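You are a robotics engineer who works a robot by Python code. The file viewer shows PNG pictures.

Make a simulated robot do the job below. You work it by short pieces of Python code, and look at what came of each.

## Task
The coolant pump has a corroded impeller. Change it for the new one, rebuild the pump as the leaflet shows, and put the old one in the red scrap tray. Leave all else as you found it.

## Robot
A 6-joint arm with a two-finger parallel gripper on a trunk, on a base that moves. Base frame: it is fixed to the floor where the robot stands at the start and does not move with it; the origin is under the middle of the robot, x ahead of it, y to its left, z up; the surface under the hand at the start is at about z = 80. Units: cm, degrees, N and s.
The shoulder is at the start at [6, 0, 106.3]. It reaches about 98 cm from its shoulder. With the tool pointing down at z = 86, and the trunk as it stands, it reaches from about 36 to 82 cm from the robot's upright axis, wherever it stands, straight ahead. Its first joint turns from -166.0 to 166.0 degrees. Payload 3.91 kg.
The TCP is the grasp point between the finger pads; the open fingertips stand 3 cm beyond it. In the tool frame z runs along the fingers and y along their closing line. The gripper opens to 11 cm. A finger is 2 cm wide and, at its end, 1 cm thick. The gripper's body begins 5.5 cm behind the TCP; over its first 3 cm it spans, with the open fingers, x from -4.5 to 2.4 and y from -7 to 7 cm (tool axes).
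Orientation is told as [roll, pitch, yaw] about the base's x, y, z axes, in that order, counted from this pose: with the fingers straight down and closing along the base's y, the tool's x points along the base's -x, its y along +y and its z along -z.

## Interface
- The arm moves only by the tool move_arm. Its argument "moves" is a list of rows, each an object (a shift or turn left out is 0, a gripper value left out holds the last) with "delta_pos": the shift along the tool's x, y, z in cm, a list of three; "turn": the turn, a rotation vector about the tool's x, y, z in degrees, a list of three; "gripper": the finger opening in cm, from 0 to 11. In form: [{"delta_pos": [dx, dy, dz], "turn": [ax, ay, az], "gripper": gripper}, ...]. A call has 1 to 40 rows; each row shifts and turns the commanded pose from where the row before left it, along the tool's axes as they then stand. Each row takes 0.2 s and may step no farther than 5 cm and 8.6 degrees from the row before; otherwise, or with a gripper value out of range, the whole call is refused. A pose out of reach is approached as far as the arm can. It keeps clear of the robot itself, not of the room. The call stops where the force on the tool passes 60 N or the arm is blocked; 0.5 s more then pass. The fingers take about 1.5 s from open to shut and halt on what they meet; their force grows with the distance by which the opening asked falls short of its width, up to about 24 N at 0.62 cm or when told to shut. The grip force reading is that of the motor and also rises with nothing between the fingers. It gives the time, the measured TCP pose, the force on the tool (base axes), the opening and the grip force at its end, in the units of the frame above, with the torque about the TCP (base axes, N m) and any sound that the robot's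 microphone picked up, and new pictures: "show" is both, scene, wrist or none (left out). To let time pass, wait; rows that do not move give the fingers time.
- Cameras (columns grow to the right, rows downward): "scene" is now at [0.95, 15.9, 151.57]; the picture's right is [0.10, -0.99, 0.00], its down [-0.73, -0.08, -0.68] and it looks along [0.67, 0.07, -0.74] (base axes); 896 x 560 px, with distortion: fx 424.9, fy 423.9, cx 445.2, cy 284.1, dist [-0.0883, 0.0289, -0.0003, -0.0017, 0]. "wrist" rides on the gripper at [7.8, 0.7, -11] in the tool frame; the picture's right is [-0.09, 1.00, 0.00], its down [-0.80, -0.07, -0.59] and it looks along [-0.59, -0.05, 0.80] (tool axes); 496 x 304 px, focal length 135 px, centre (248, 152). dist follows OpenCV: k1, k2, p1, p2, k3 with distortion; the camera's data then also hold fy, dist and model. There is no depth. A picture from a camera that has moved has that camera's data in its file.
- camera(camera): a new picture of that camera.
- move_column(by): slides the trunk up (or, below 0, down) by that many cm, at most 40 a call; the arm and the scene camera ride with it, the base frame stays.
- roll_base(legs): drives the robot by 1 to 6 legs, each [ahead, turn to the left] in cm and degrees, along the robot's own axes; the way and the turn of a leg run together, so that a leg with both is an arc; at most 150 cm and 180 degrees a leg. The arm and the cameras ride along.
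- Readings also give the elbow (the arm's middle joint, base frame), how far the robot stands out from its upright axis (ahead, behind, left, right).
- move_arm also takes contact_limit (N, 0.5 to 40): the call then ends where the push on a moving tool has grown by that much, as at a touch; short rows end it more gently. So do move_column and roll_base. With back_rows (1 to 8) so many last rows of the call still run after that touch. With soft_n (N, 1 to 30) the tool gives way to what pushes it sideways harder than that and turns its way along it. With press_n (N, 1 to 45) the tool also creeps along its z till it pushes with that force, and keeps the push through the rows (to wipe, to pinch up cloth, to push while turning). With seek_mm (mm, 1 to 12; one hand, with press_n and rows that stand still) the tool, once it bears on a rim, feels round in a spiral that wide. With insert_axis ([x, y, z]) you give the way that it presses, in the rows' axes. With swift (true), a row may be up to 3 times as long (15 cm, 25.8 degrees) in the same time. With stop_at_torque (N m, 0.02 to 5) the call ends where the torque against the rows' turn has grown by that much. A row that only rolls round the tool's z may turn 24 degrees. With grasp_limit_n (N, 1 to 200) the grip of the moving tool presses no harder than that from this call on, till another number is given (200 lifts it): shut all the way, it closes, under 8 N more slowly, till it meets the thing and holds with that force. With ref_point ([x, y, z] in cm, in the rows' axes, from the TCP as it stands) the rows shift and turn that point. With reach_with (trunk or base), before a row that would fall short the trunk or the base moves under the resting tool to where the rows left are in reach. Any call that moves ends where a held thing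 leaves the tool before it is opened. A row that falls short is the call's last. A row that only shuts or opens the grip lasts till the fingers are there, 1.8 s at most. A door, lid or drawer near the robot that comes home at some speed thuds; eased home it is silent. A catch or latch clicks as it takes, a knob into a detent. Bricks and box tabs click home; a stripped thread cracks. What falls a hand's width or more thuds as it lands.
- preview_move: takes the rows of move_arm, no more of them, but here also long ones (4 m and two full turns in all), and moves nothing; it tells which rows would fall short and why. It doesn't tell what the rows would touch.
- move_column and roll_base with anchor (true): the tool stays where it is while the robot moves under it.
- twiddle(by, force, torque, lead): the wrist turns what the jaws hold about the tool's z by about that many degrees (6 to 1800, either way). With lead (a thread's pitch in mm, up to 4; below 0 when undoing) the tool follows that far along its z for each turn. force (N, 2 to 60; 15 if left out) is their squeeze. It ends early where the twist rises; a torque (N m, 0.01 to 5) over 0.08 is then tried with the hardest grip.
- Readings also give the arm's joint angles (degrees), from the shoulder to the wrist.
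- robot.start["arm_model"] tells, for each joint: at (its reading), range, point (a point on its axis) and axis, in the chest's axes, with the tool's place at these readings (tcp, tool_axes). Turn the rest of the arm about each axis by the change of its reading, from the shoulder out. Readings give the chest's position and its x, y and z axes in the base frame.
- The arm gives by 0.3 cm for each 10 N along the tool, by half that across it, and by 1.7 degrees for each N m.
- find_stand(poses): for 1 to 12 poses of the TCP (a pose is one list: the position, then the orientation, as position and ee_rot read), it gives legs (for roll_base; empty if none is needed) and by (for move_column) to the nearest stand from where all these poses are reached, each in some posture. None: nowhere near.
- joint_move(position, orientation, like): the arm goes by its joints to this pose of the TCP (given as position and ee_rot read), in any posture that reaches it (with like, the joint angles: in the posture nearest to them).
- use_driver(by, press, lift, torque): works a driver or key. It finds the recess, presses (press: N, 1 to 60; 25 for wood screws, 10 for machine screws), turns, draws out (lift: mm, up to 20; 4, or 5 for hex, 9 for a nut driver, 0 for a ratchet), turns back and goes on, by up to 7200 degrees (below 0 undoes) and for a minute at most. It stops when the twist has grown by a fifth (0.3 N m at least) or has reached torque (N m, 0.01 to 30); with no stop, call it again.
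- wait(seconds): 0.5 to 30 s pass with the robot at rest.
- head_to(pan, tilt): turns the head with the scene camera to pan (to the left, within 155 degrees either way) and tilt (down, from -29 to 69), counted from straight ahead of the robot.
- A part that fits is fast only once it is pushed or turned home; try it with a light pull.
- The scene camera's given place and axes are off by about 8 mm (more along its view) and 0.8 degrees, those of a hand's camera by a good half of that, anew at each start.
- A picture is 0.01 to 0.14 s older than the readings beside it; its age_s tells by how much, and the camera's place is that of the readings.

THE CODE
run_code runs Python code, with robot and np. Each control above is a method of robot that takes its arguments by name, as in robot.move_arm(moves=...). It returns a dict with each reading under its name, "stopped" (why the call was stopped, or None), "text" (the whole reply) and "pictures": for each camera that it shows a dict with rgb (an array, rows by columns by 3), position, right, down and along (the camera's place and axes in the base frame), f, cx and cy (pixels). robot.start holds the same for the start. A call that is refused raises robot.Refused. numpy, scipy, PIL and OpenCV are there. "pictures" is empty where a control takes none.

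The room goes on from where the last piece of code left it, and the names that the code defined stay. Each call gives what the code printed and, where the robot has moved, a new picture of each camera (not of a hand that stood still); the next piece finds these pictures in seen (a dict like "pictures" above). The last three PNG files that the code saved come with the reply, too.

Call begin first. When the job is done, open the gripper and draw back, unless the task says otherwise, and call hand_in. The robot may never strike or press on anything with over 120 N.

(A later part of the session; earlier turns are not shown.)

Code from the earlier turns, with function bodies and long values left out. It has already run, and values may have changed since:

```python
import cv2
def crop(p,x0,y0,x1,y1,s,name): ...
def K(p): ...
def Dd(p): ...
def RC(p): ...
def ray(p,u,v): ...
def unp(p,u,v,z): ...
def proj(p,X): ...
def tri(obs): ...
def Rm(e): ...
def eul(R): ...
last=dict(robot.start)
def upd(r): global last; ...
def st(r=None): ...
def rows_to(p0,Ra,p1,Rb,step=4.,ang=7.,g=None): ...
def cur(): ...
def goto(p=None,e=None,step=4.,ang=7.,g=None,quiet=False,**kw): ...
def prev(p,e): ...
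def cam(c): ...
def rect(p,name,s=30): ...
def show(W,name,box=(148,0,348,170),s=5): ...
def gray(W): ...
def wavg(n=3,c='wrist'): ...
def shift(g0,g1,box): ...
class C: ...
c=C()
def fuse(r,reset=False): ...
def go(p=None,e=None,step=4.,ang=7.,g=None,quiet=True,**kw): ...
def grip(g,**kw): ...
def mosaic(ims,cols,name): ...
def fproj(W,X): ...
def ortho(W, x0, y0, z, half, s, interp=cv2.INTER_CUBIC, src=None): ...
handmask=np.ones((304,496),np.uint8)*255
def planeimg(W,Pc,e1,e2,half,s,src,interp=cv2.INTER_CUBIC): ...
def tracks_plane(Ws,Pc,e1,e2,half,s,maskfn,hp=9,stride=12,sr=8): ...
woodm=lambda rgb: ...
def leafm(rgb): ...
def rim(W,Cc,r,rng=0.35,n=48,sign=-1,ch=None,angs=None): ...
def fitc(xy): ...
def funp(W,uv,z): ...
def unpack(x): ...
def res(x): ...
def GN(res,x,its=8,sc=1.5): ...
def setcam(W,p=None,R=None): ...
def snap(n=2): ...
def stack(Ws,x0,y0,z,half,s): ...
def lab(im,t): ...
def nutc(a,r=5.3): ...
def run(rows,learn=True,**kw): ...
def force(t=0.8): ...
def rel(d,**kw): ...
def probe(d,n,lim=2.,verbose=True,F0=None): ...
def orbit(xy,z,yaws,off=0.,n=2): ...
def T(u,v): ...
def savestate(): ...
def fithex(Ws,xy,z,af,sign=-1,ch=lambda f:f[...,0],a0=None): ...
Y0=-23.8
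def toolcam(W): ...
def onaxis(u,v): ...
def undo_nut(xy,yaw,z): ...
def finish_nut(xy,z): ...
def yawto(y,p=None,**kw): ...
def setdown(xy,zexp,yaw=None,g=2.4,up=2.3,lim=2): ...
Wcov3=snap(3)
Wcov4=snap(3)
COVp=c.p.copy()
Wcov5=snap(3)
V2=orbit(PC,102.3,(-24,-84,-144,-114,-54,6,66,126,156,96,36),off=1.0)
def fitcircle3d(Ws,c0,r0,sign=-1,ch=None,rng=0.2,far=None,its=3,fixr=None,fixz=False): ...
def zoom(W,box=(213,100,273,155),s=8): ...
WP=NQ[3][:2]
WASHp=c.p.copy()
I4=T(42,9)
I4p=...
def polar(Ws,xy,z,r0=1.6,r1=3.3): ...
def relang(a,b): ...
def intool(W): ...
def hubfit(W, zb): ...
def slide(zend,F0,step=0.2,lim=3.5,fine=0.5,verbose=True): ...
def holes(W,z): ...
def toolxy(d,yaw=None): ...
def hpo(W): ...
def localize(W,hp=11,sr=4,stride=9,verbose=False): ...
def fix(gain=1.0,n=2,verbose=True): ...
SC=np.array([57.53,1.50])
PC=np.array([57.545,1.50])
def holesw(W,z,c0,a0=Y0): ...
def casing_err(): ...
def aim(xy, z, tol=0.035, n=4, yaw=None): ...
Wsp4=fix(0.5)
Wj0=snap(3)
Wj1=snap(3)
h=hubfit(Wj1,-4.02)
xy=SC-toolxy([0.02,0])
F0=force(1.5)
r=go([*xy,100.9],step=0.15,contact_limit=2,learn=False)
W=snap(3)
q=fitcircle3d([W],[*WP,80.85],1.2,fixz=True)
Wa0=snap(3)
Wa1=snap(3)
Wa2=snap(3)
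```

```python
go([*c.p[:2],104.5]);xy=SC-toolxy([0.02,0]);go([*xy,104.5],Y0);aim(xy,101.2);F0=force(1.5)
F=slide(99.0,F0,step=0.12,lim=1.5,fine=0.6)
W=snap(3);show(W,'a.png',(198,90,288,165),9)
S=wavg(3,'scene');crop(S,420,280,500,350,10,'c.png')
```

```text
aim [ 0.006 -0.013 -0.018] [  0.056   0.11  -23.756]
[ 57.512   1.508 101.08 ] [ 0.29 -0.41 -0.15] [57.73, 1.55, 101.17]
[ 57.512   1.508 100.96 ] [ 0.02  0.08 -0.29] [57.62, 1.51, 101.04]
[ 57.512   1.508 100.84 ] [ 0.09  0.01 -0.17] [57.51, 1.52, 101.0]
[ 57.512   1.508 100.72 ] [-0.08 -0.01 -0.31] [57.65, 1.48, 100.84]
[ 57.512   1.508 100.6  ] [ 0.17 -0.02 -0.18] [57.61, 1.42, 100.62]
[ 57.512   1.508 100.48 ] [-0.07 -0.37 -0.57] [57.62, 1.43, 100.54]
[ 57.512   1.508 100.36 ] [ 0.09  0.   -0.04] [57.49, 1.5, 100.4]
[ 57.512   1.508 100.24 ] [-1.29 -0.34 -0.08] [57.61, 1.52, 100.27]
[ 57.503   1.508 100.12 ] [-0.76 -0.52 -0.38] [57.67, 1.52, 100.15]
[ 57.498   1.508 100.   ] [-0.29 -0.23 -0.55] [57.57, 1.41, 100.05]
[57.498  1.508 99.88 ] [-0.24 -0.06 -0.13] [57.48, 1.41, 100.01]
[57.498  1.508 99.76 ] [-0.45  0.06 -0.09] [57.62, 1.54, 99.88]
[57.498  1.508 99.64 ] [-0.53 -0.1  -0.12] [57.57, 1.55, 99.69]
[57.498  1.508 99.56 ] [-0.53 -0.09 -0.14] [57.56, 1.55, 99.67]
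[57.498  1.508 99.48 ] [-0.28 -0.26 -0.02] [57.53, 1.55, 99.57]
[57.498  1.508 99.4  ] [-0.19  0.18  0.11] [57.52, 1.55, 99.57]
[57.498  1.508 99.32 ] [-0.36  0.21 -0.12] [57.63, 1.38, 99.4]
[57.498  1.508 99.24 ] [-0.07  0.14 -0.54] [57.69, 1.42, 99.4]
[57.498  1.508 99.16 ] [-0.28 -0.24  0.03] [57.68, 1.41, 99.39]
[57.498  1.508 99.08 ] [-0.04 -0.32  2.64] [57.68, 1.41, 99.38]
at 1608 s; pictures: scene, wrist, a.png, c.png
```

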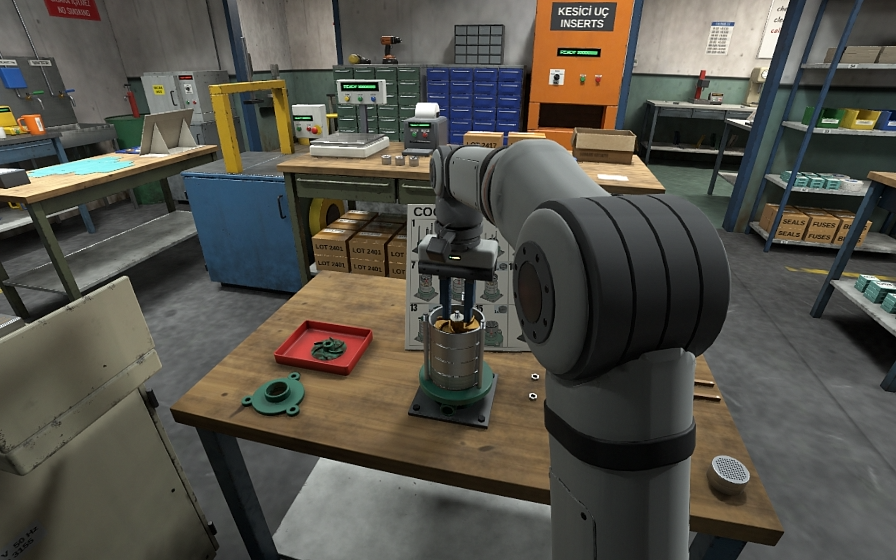

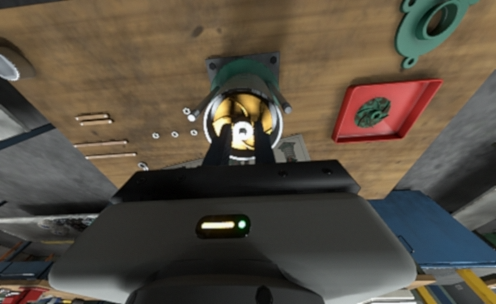

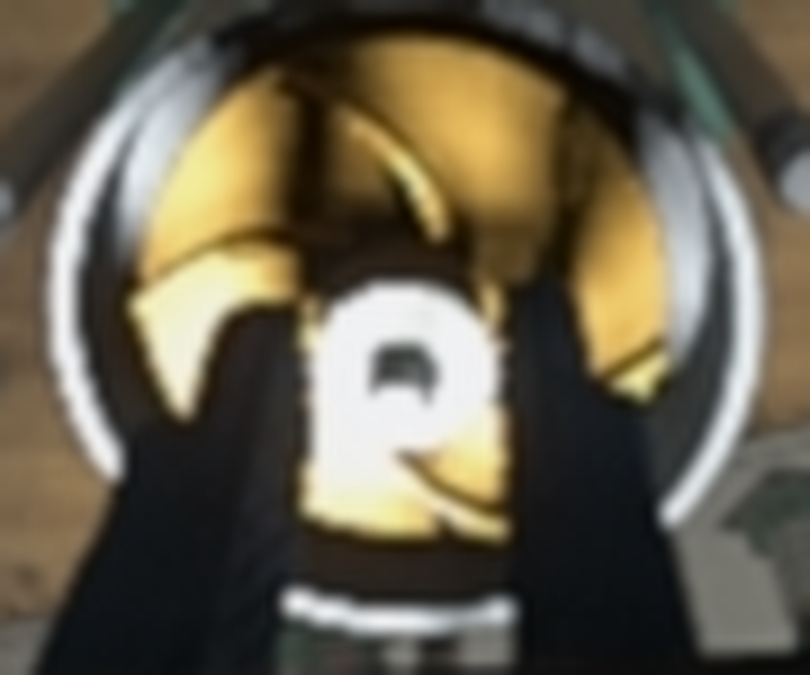

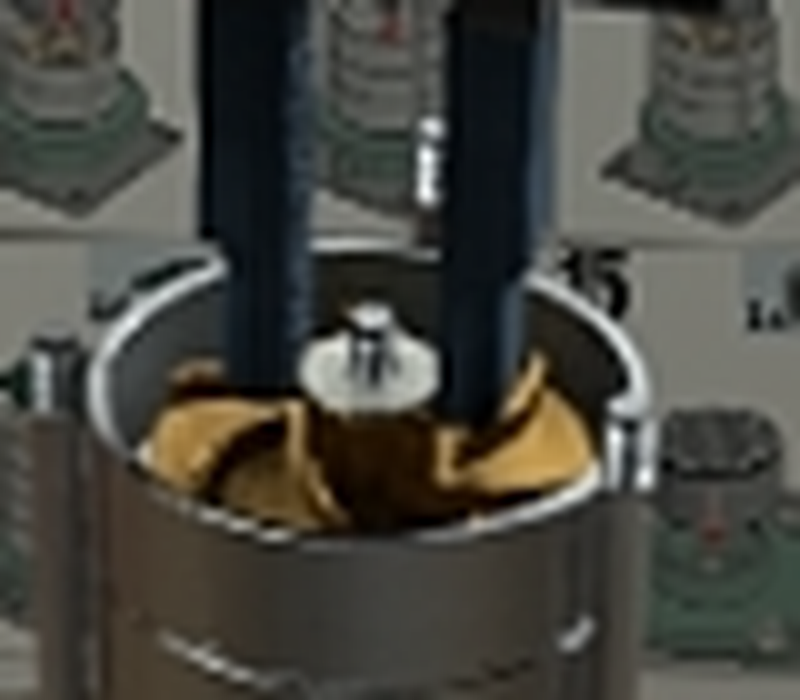

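```python
rel([0,0,0.07],learn=False);grip(2.7);grip(3.4);go([*c.p[:2],102],step=0.5,contact_limit=3);Wd=fix(0.7);go([*SC,104.5],Y0)
def pick_nut(xy):
    go([*c.p[:2],104.5]);go([*xy,104.5],Y0,g=2.4);go([*xy,87]);go([*xy,84.6],step=0.5)
    W=snap(3);q=fithex([W],xy,80.65,1.35);print(' nut',q)
    yaw=Y0+((q[2]-6.2+30)%60-30)*0.7
    go([*q[:2],84.0],yaw,step=0.3);go([*q[:2],83.3],step=0.15,contact_limit=2.5)
    L=probe([0,0,-0.08],8,1.2,verbose=False);zt=c.p[2]+L[-1,5]/33;print(' table at',zt,L[-1])
    go([*q[:2],zt+0.35],learn=False);go([*q[:2],zt+0.13],learn=False)
    for i in range(3):
        W0_=snap(3);h=fithex([intool(W0_)],[0,0],-2.48,1.35);print(' in tool',h)
        if abs(h[0])<0.04 and abs(h[1])<0.12: break
        rel([*toolxy(h[:2],yaw),0],learn=False)
    grip(0,grasp_limit_n=200);st();go([*c.p[:2],85.5],step=0.3);W1_=snap(3);h=fithex([intool(W1_)],[0,0],-2.48,1.35);print(' held',h)
    mosaic([zoom(w,(218,105,268,150),8) for w in (W,W0_,W1_)],3,'b.png')
    return h
hn=pick_nut(WP)
```

```text
fix n 390 d [ 0.071 -0.017  0.056  0.059  0.021 -0.426] sd [0.006 0.007 0.003] res 0.55
 nut [ 54.223 -11.829   4.742   1.388  12.594]
 table at 82.90442424242426 [ 54.227 -11.832  82.822  -0.73    0.05    2.72 ]
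 in tool [-0.008 -0.023 31.541  1.388 13.727]
t 1630.1 pos [54.35, -11.75, 83.12] rot [-0.1, 0.1, -24.8] F [-0.4, 0.3, -0.4] T [0.01, 0.01, -0.04] open 1.24 gf 24.0 stop None
 held [-0.01  -0.019 28.986  1.36  13.231]
at 1633 s; pictures: scene, wrist, b.png
```

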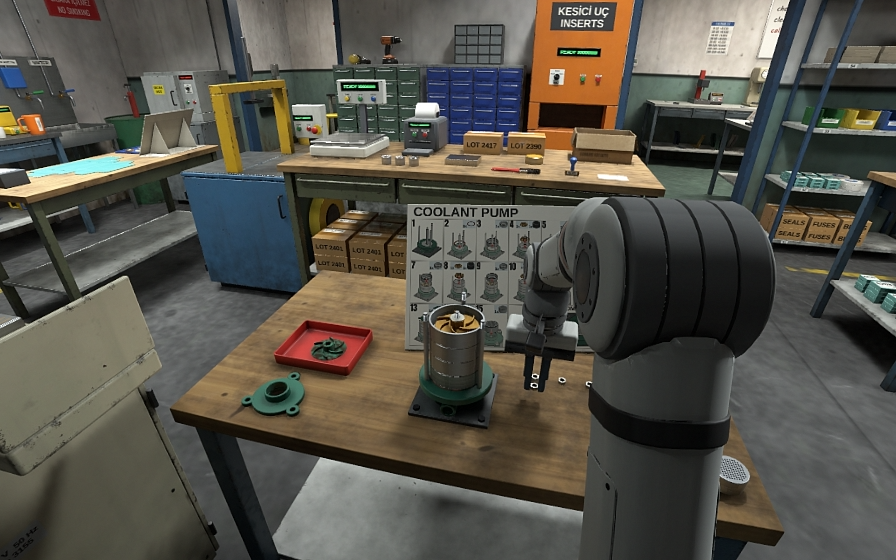

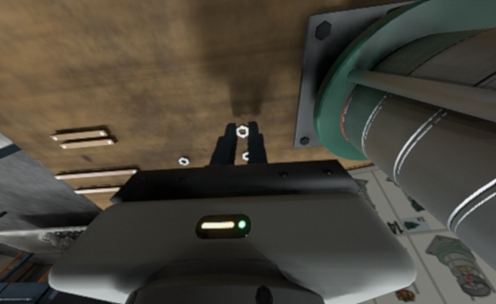

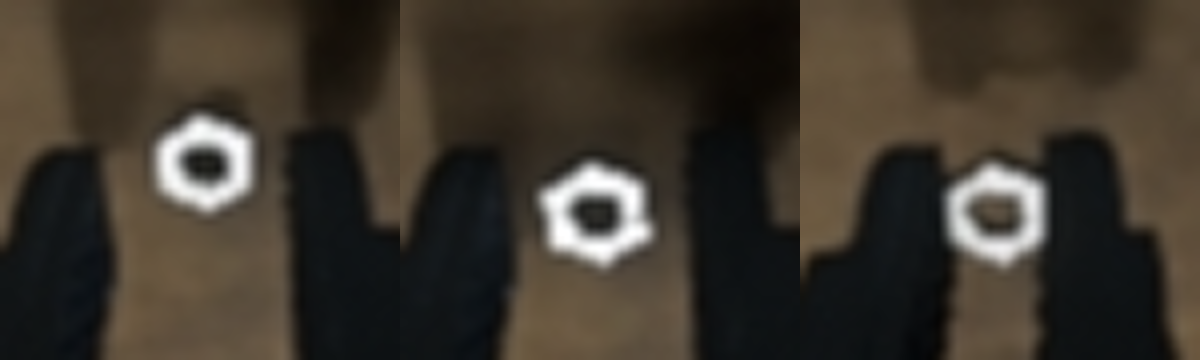

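```python
SC=np.array([57.505,1.505])
go([*c.p[:2],104.5]);xy=SC-toolxy([hn[0],0]);go([*xy,104.5],Y0);aim(xy,101.3);F0=force(1.5)
F=slide(99.9,F0,step=0.1,lim=2.0,fine=0.6)
W=snap(3);print(localize(W)[0]);show(W,'a.png',(208,100,278,160),11)
S=wavg(3,'scene');crop(S,420,280,500,350,10,'c.png')
```

```text
aim [-0.035 -0.021 -0.056] [  0.141  -0.324 -23.903]
 aim [ 0.075 -0.026 -0.003] [  0.024   0.158 -23.9  ]
 aim [0.006 0.011 0.001] [  0.014   0.155 -23.901]
[ 57.514   1.501 101.2  ] [ 0.17 -0.07  0.47] [57.64, 1.57, 101.18]
[ 57.514   1.501 101.1  ] [ 0.19 -0.3  -0.3 ] [57.64, 1.57, 101.19]
[ 57.514   1.501 101.   ] [ 0.28 -0.22  0.03] [57.63, 1.41, 101.0]
[ 57.514   1.501 100.9  ] [ 0.33 -0.24 -0.18] [57.47, 1.45, 100.88]
[ 57.514   1.501 100.8  ] [ 0.48 -0.39  0.06] [57.5, 1.45, 100.83]
[ 57.514   1.501 100.7  ] [ 0.07 -0.24 -0.23] [57.61, 1.47, 100.73]
[ 57.514   1.501 100.6  ] [ 0.59 -0.39  0.78] [57.59, 1.47, 100.79]
[ 57.514   1.501 100.5  ] [ 0.53 -0.46  0.49] [57.59, 1.47, 100.79]
[ 57.514   1.501 100.42 ] [ 0.39 -0.24  0.06] [57.61, 1.48, 100.42]
[ 57.514   1.501 100.34 ] [ 1.85 -1.68 -0.05] [57.51, 1.45, 100.31]
[ 57.527   1.49  100.26 ] [ 0.46 -0.35  0.12] [57.52, 1.45, 100.28]
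[ 57.527   1.49  100.18 ] [ 0.06 -0.9  -0.36] [57.43, 1.45, 100.15]
[ 57.527   1.484 100.1  ] [ 2.34 -0.95  0.84] [57.42, 1.44, 100.15]
[ 57.542   1.477 100.02 ] [ 0.49 -0.39  2.63] [57.43, 1.44, 100.15]
[ 57.538   1.454 100.1  ]
at 1659 s; pictures: scene, wrist, a.png, c.png
```

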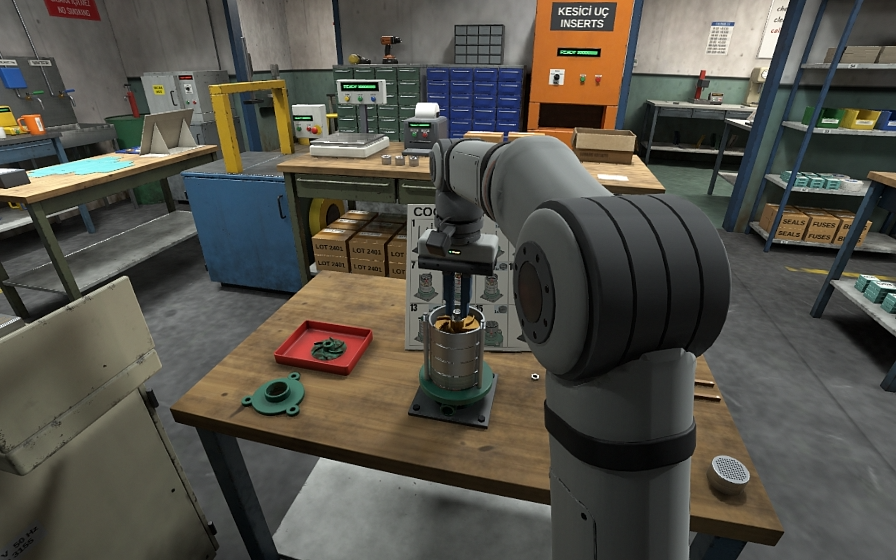

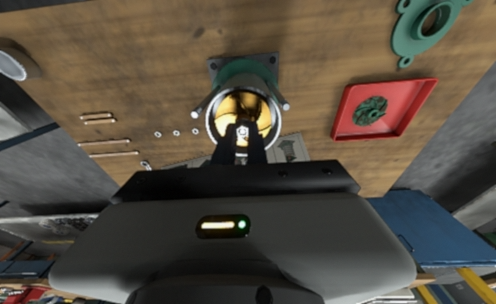

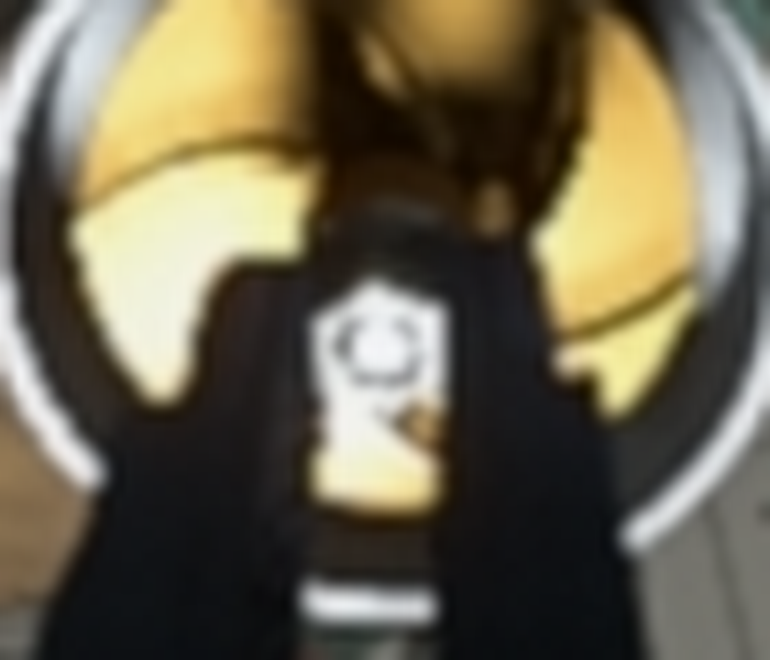

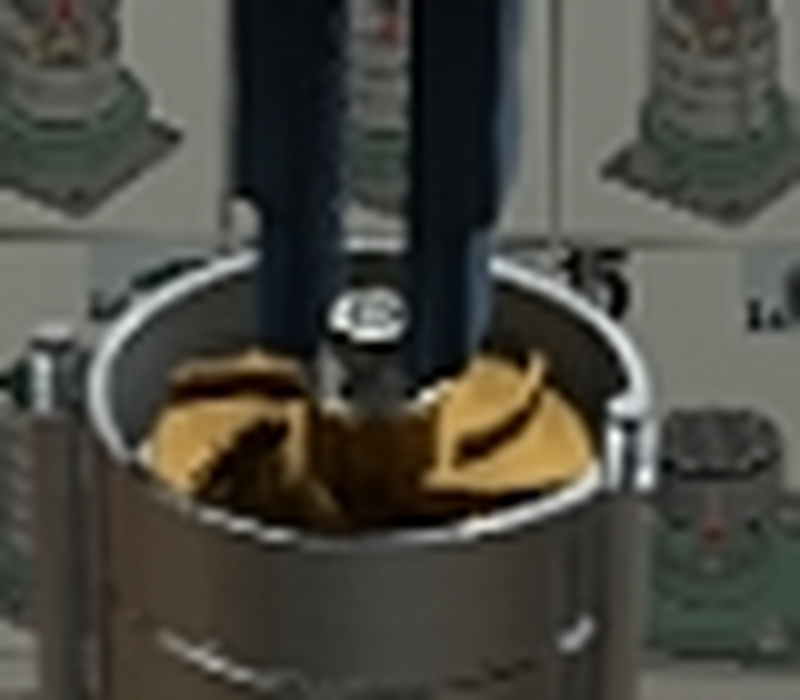

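```python
def yaw_now(): return c.yaw
c.yaw=eul(c.R)[2]
def spin(deg,lead=0.125,chunk=30,tlim=0.12,F0=np.zeros(3),log=True,row=10,adapt=False):
    # deg>0: clockwise seen from above
    done=0
    while abs(done)<abs(deg)-1e-6:
        d=np.sign(deg)*min(chunk,abs(deg)-abs(done));n=int(np.ceil(abs(d)/row))
        r=run([dict(turn=[0,0,float(d/n)],delta_pos=[0,0,float(lead*d/n/360)])]*n,learn=False);done+=d;c.yaw-=d
        T1_=np.array(r['wrist_torque']);F=force(0.5)-F0;Tz=(T1_[2]+last['wrist_torque'][2])/2
        if log: print(round(done),F.round(1),'Tz',round(Tz,3),'z',last['position'][2],'yaw',last['ee_rot'][2],round(c.yaw,1),'op',last['opening'],[l for l in r['text'].split('\n') if 'sound' in l or 'click' in l or 'crack' in l])
        if r['stopped'] or abs(Tz)>tlim or np.linalg.norm(F)>12: print('halt',r['stopped']);return done
    return done
spin(-150,lead=0,chunk=50,F0=F0)
spin(280,chunk=40,F0=F0)
```

```text
-50 [-0.1  0.   1.1] Tz 0.025 z 100.11 yaw 26.1 26.2 op 1.31 []
-100 [-0.6 -0.1  0.8] Tz -0.025 z 100.15 yaw 76.5 76.2 op 1.4 []
-150 [-0.2 -0.7  0.5] Tz -0.085 z 100.13 yaw 126.3 126.2 op 1.42 []
40 [-0.2 -0.4  0.4] Tz 0.0 z 100.12 yaw 86.6 86.2 op 1.42 []
80 [-0.3 -0.4  0.9] Tz -0.01 z 100.11 yaw 46.4 46.2 op 1.42 []
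120 [-0.2 -0.4  0.6] Tz -0.015 z 100.16 yaw 6.6 6.2 op 1.42 []
160 [-0.6 -0.1 -2.2] Tz -0.015 z 100.15 yaw -33.5 -33.8 op 1.42 []
200 [-1.1 -0.5 -2.4] Tz 0.015 z 100.14 yaw -73.7 -73.8 op 1.42 []
240 [-0.3 -0.2 -2.2] Tz -0.015 z 100.13 yaw -113.4 -113.8 op 1.41 []
280 [-1.  -0.5 -2.4] Tz 0.01 z 100.12 yaw -153.7 -153.8 op 1.41 []
at 1676 s; pictures: scene, wrist
```

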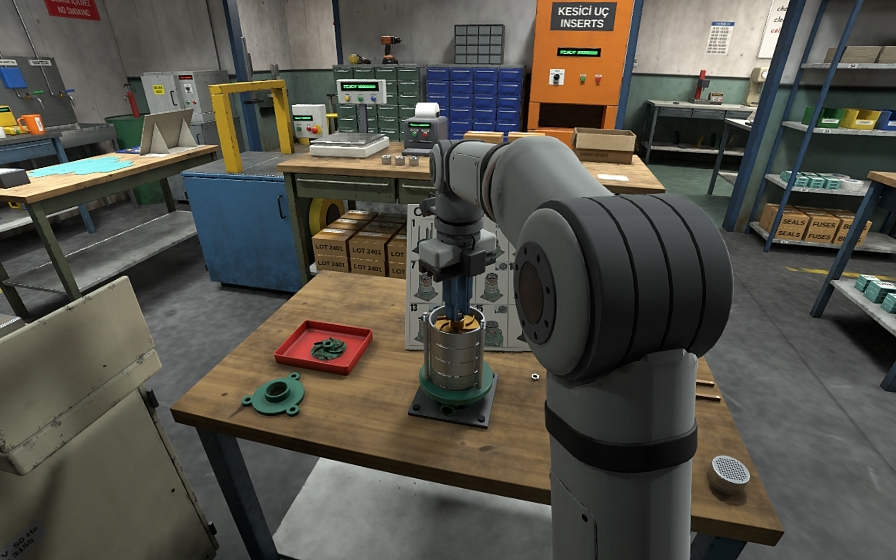

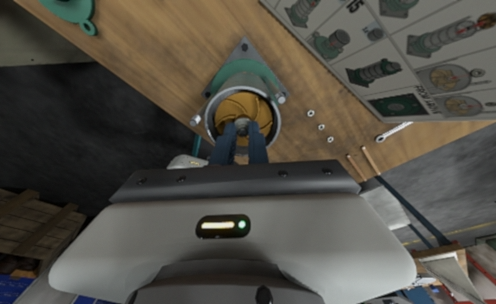

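```python
W=snap(3)
L=probe([0,0,0.05],3,4,F0=F0);rel([0,0,-0.05*len(L)],learn=False)
grip(2.4);W2=snap(3)
spin(-130,lead=0,chunk=130,row=20,log=False);W3=snap(3)
mosaic([zoom(w,(218,105,268,155),9) for w in (W,W2,W3)],3,'b.png')
go([*c.p[:2],102],step=0.5);S=wavg(4,'scene');crop(S,435,300,480,340,18,'c.png')
VN=orbit(SC,102.0,(-24,-84,-144,-54,6,66,126,36),off=0.5)
for w in VN: localize(w)
mosaic([lab(stack(VN,*SC,z,1.7,65),round(z,2)) for z in np.arange(97.9,96.75,-0.2)]+[lab(stack(V2,*SC,z,1.7,65),round(z,2)) for z in np.arange(97.9,96.75,-0.2)],6,'a.png')
```

```text
[57.542  1.477 99.973] [-0.89 -0.63 -2.29] [57.48, 1.55, 100.12] 1.41
[ 57.542   1.477 100.023] [-1.21 -0.62 -5.21] [57.48, 1.55, 100.12] 1.41
at 1706 s; pictures: scene, wrist, b.png, c.png, a.png
```

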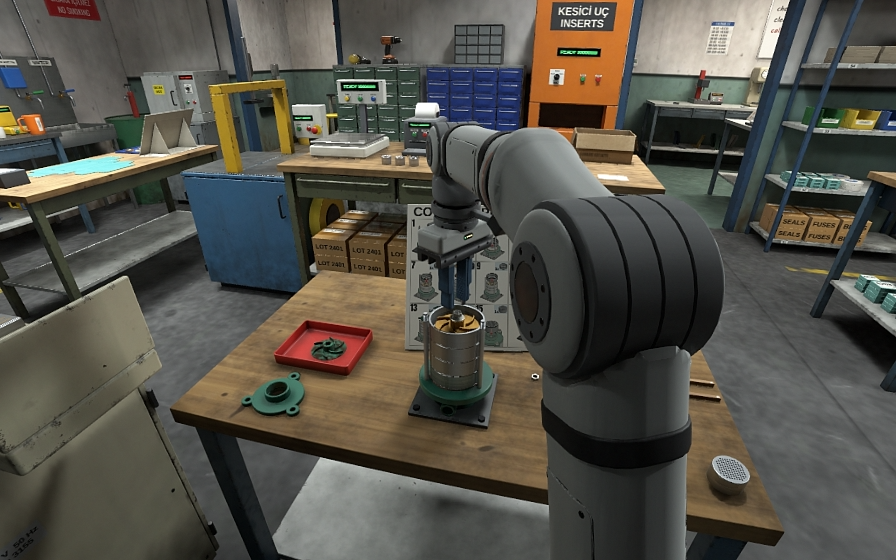

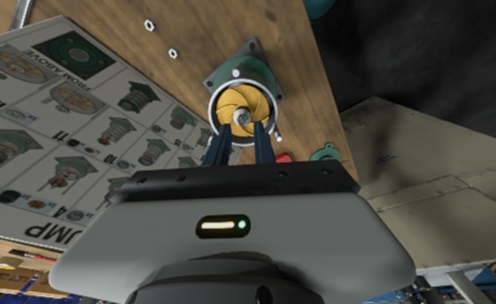

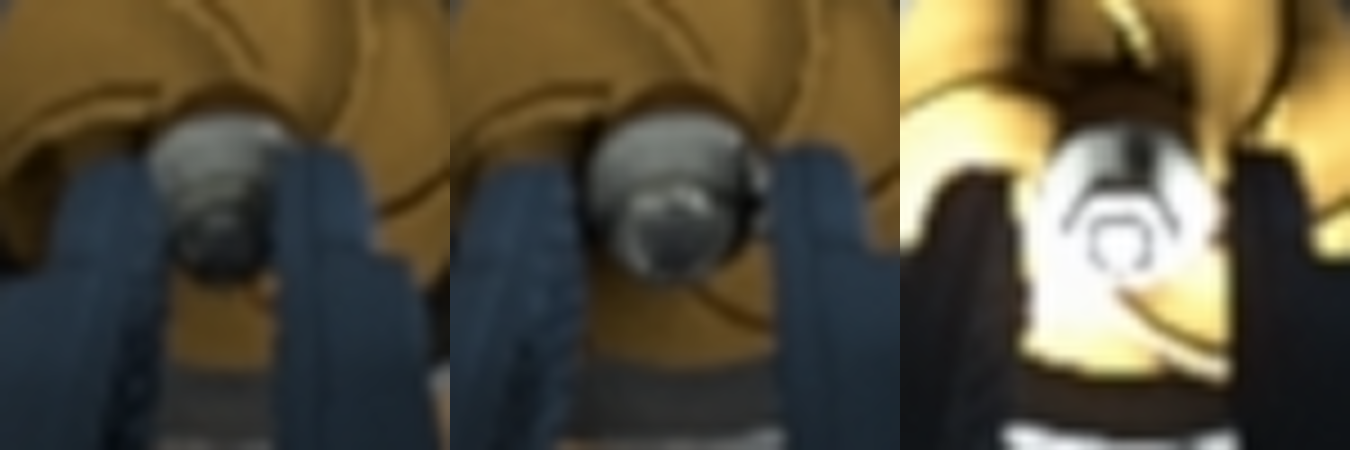

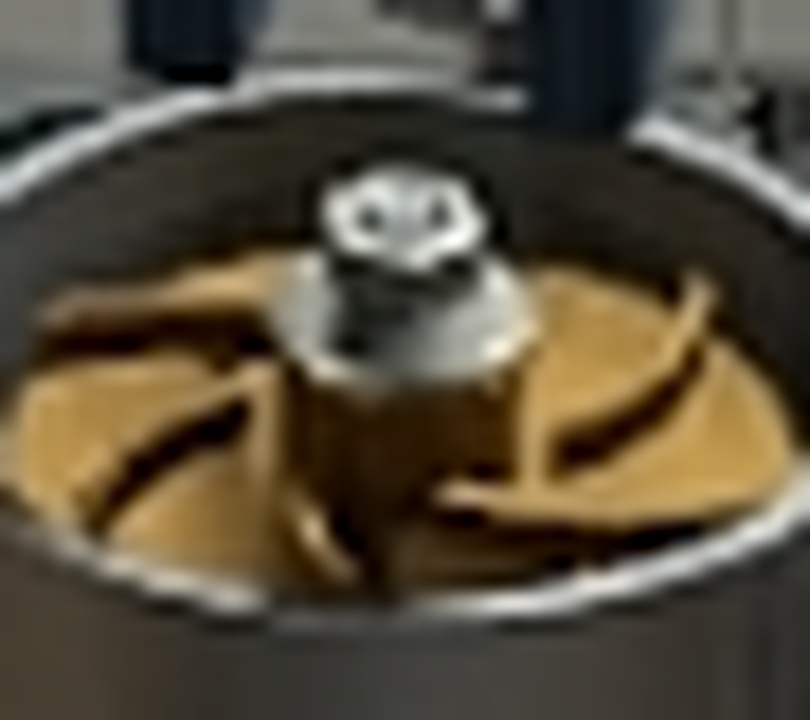

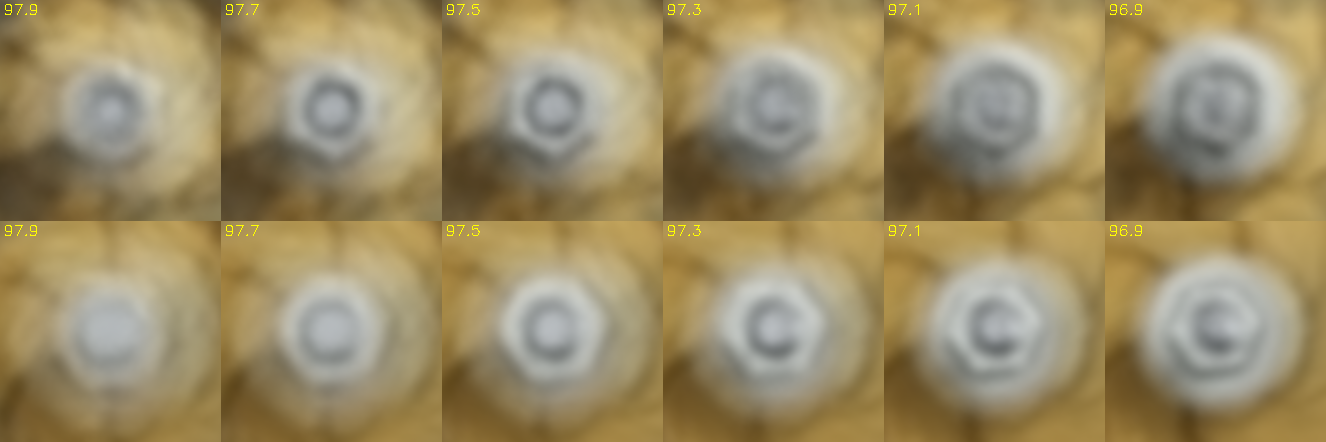

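```python
q=fithex(VN,SC,97.6,1.33);print(q)
SN=np.array([57.535,1.48]);yaw=q[2]-90+60*round((60-(q[2]-90))/60);print(yaw)
go([*SN,102],Y0);fix(0.8);go([*SN,102],yaw);go([*SN,100.12],step=0.2,contact_limit=2.5,quiet=False)
grip(0,grasp_limit_n=15);st()
r=robot.twiddle(by=1500,force=15,lead=1.25);fuse(r,True);st();print(r['text'].split('head pan')[1])
W=snap(3);show(W,'a.png',(208,100,278,160),11)
S=wavg(4,'scene');crop(S,435,300,480,340,18,'c.png')
```

```text
[57.574  1.477 31.599  1.354  1.443]
61.599201479142764
  fix n 387 d [-0.13  -0.016  0.15  -0.119 -0.207  0.025] sd [0.006 0.007 0.003] res 0.57
t 1714.0 pos [57.51, 1.53, 99.95] rot [0.1, 0.1, 61.7] F [0.0, 0.3, 0.5] T [-0.03, -0.01, 0.03] open 2.41 gf 0.2 stop None
t 1715.1 pos [57.51, 1.54, 99.99] rot [0.2, 0.1, 61.7] F [-0.1, 0.4, 0.9] T [-0.05, 0.01, -0.04] open 1.24 gf 14.6 stop None
t 1792.4 pos [57.44, 1.46, 99.8] rot [-0.6, -0.2, 22.4] F [-0.9, -0.3, 0.6] T [0.03, 0.02, 0.03] open 2.09 gf 0.2 stop it turns too hard, or the strokes slip, at about 0.16 N m
, tilt: [-10.1, 28.0]
fingers rolled: 1163.0
strokes: 10
stopped: it turns too hard, or the strokes slip, at about 0.16 N m
at 1793 s; pictures: scene, wrist, a.png, c.png
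```

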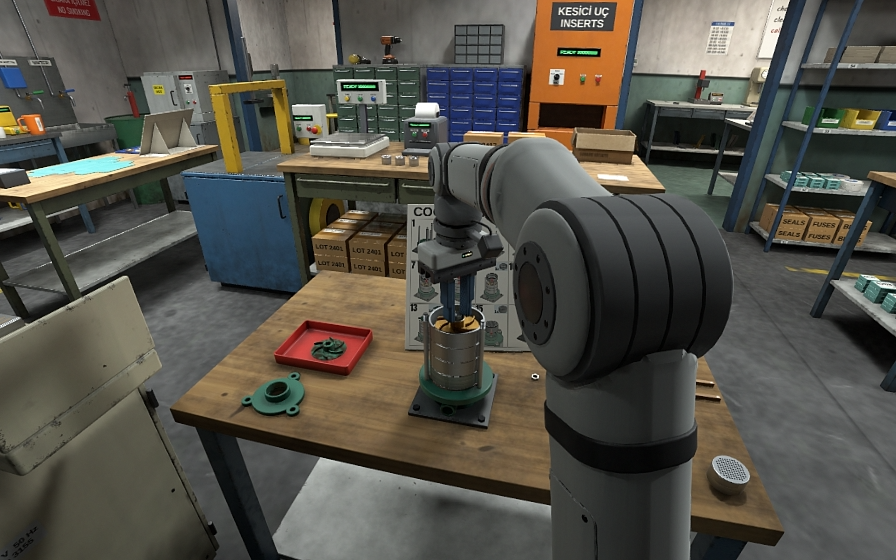

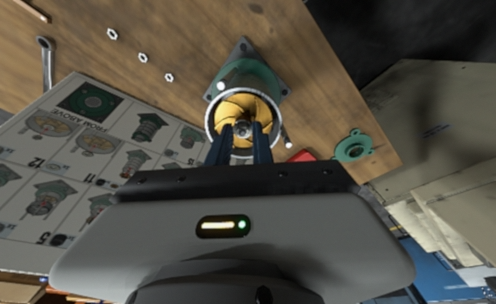

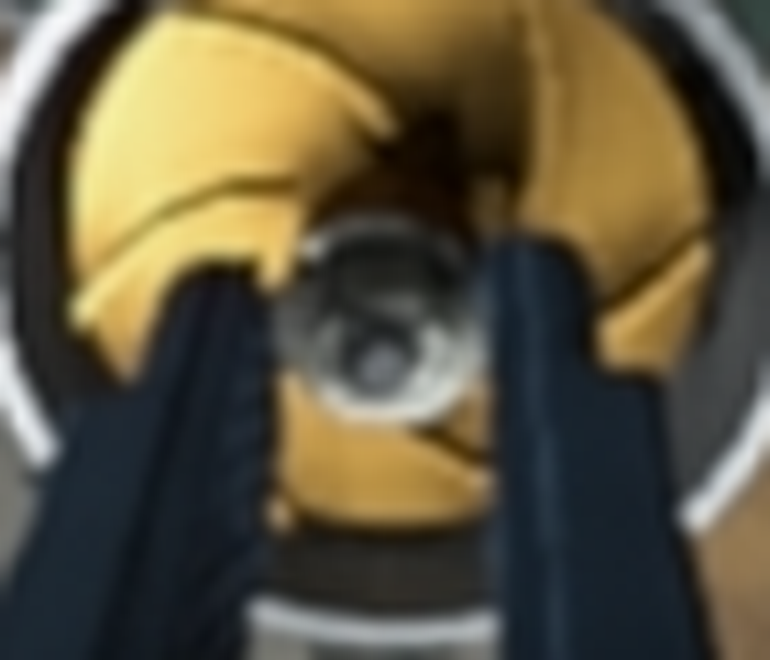

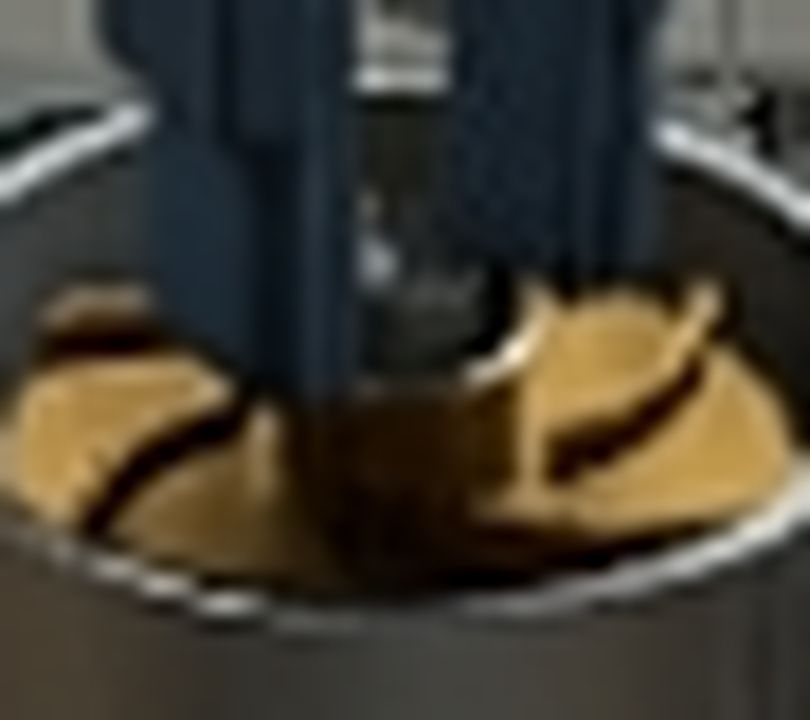

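```python
go([*c.p[:2],102],step=0.5);go([*SC,102.3],Y0);grip(11);fix(1.0)
VN2=orbit(PC,102.3,(-24,-84,-144,-114,-54,6,66,126,156,96,36),off=1.0)
for w in VN2: localize(w)
zs=np.arange(97.7,96.55,-0.2)
mosaic([lab(stack(VN2,*SC,z,1.7,65),round(z,2)) for z in zs]+[lab(stack(V2,*SC,z,1.7,65),round(z,2)) for z in zs],6,'a.png')
for V in (V2,VN2): print(fithex(V,SC,97.25,1.3),fitcircle3d(V,[*PC,96.6],1.2,ch=lambda f:f[...,2]),fitcircle3d(V,[*SC,95.1],3.6,ch=lambda f:f[...,0]-f[...,2]),fitcircle3d(V,[*PC,96.5],4.5,ch=lambda f:f[...,2],far=True))
mosaic([zoom(V[i],(225,95,263,130),7) for V in (V2,VN2) for i in (0,1,4,5,7)],5,'b.png')
S=wavg(4,'scene');crop(S,410,280,510,400,8,'c.png')
```

```text
fix n 390 d [-0.101  0.015 -0.064  0.179 -0.022 -0.252] sd [0.005 0.007 0.003] res 0.55
[57.58   1.505  5.938  1.359  2.193] [57.542  1.494 96.43   1.187  0.026] [57.557  1.497 94.976  3.63   0.037] [57.572  1.558 96.426  4.479  0.015]
[57.547  1.502 19.729  1.331  1.784] [57.581  1.488 96.453  1.181  0.024] [57.557  1.483 94.986  3.623  0.037] [57.549  1.558 96.412  4.485  0.014]
at 1824 s; pictures: scene, wrist, a.png, b.png, c.png
```

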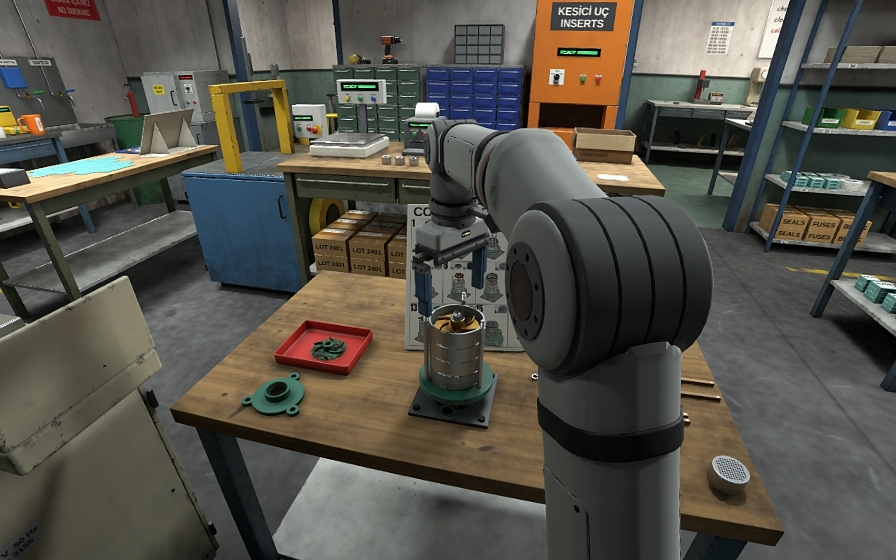

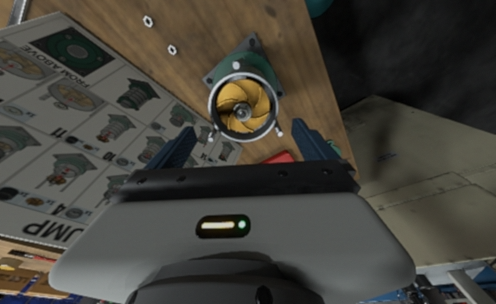

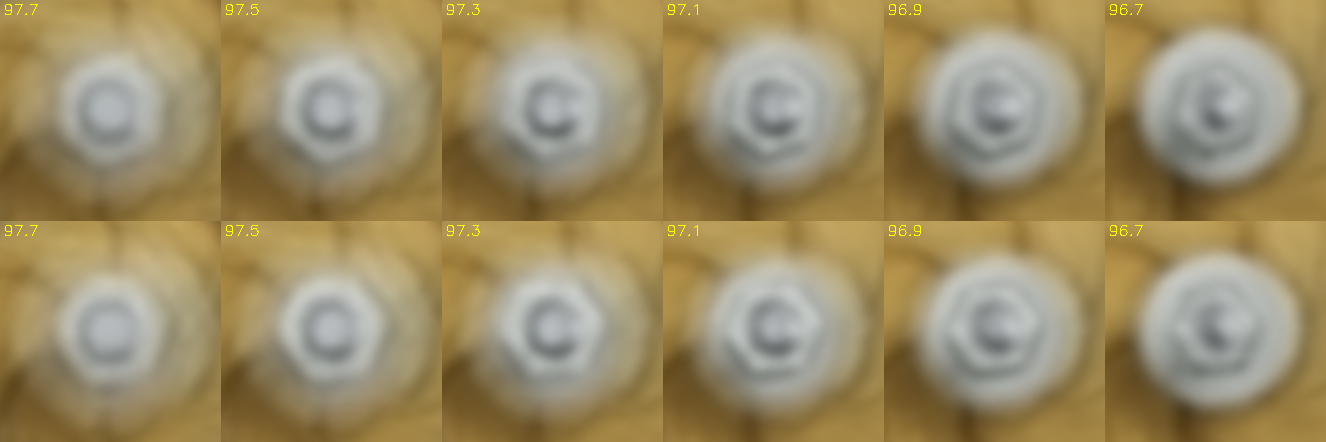

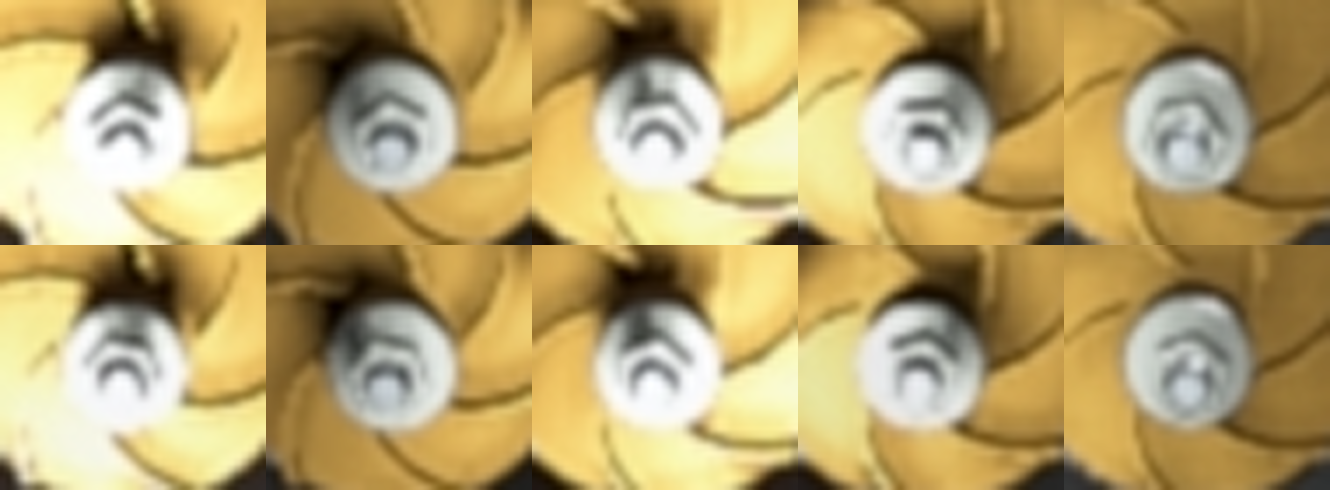

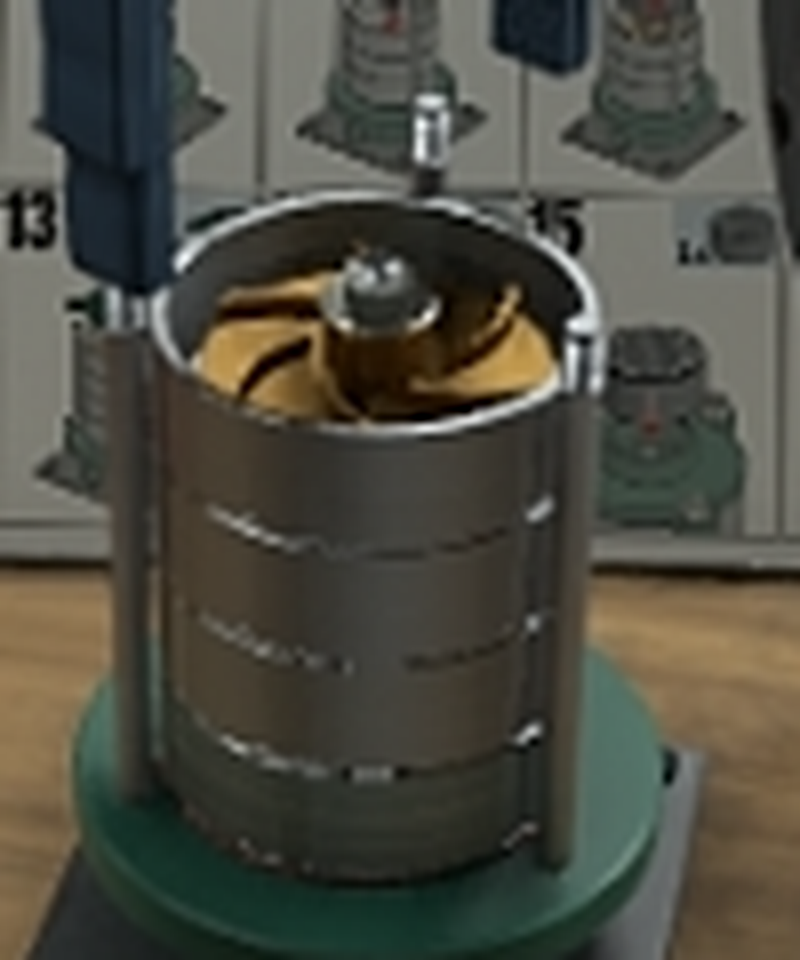

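```python
def ears(W,z=-3.18):
    V=intool(W);out=[]
    for a in (120,240):
        p0=5.2*np.array([np.cos(np.radians(a)),np.sin(np.radians(a))])
        out.append(fitcircle3d([V],[*p0,z],0.48,sign=1,ch=lambda f:f[...,1]-f[...,0],fixz=True,rng=0.25)[[0,1,3]])
    out=np.array(out);m=out[:,:2].mean(0);d=out[0,:2]-out[1,:2];ang=np.degrees(np.arctan2(-d[0],d[1]))
    return np.r_[m+2.6*np.array([np.cos(np.radians(ang)),np.sin(np.radians(ang))]),ang,np.linalg.norm(d),out[:,2]]
go([*PC,105],Y0);go([*COVp[:2],105],g=5.6);go([*COVp[:2],88]);go([*COVp[:2],85.6],step=0.5);go([*COVp[:2],84.05],step=0.2,contact_limit=2.5,quiet=False)
Wc6=snap(3)
for w in (Wcov3,Wcov4,Wcov5,Wc6): print(ears(w))
mosaic([zoom(w,(178,75,308,170),5) for w in (Wcov5,Wc6)],2,'b.png')
```

```text
t 1833.5 pos [61.98, 32.8, 84.04] rot [-0.4, 0.3, -23.8] F [0.1, 1.4, 0.9] T [0.0, 0.0, 0.01] open 5.55 gf 0.1 stop None
[-0.085  0.024  0.406  8.86   0.453  0.404]
[-0.033  0.014  0.116  8.922  0.398  0.378]
[-0.005 -0.003  0.208  9.013  0.407  0.377]
[-0.118  0.012 -0.115  8.879  0.392  0.36 ]
at 1834 s; pictures: scene, wrist, b.png
```

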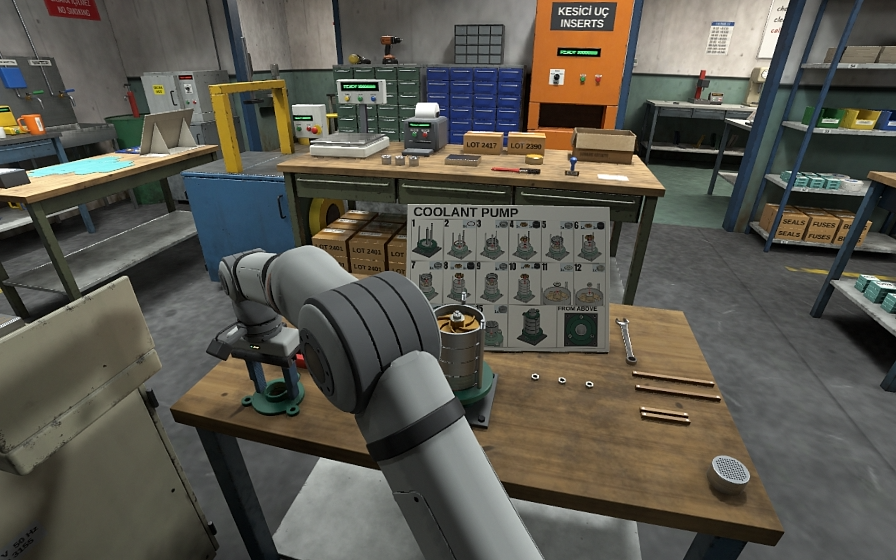

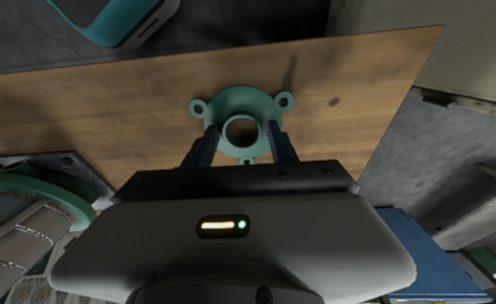

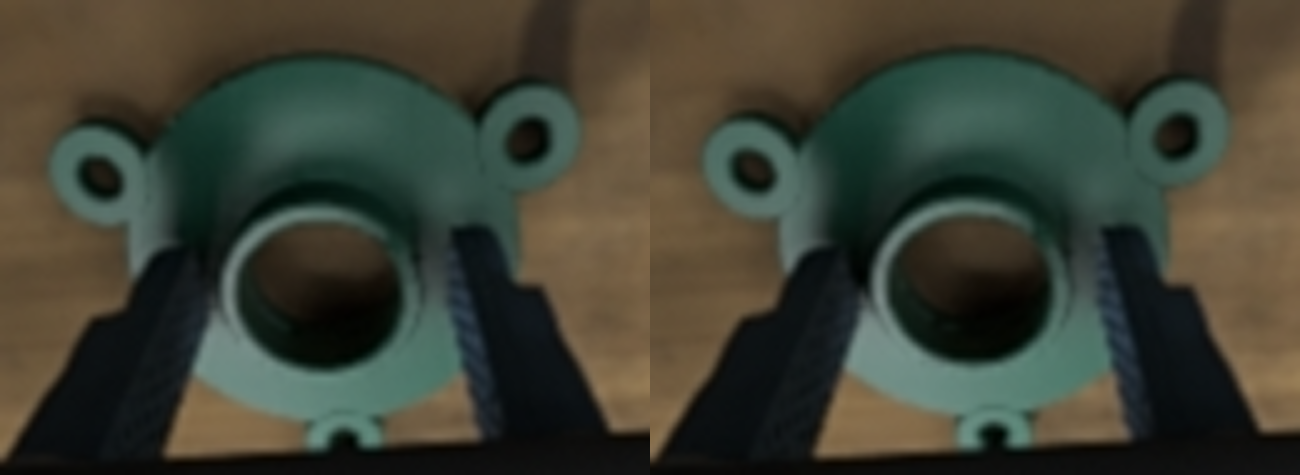

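```python
def ears2(W,z0=-3.18):
    z=z0
    for i in range(3):
        e=ears(W,z);z=z-(9.007/e[3]-1)*14.2
    return np.r_[e[:3],z]
print([ears2(w) for w in (Wcov3,Wcov4,Wcov5,Wc6)])
rel([0,0,-0.1],learn=False);print(force());W=snap(3);print(ears2(W))
grip(0,grasp_limit_n=200);st();go([*c.p[:2],86],step=0.25);Wc7=snap(3);e=ears2(Wc7);print(e)
go([*c.p[:2],105.5],step=2);xy=PC-toolxy(e[:2]);go([*xy,105.5],Y0,step=2);aim(xy,103.0,yaw=Y0-e[2]*0.5);F0=force(1.5);print(F0)
Wc8=snap(3);print(ears2(Wc8));show(Wc8,'a.png',(178,75,308,170),7)
S=wavg(4,'scene');crop(S,410,270,510,370,8,'c.png')
```

```text
[array([-0.011,  0.004,  0.407, -3.415]), array([ 0.009,  0.002,  0.115, -3.315]), array([-0.007, -0.003,  0.208, -3.171]), array([-0.055, -0.006, -0.116, -3.385])]
[ 0.07  0.21 -0.37]
[-0.086 -0.007 -0.095 -3.273]
t 1837.0 pos [62.01, 32.82, 83.87] rot [-0.3, 0.3, -23.8] F [-0.7, 0.2, 0.9] T [-0.27, 0.08, 0.0] open 4.35 gf 24.0 stop None
[ 0.009  0.024 -0.003 -3.364]
 aim [-0.001  0.123  0.066] [  0.059  -0.011 -23.857]
 aim [ 0.055  0.038 -0.018] [  0.061   0.009 -23.857]
 aim [-0.002 -0.019 -0.042] [  0.06    0.013 -23.856]
[ 0.01 -0.1  -4.11]
[ 0.015 -0.002  0.098 -3.392]
at 1855 s; pictures: scene, wrist, a.png, c.png
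```

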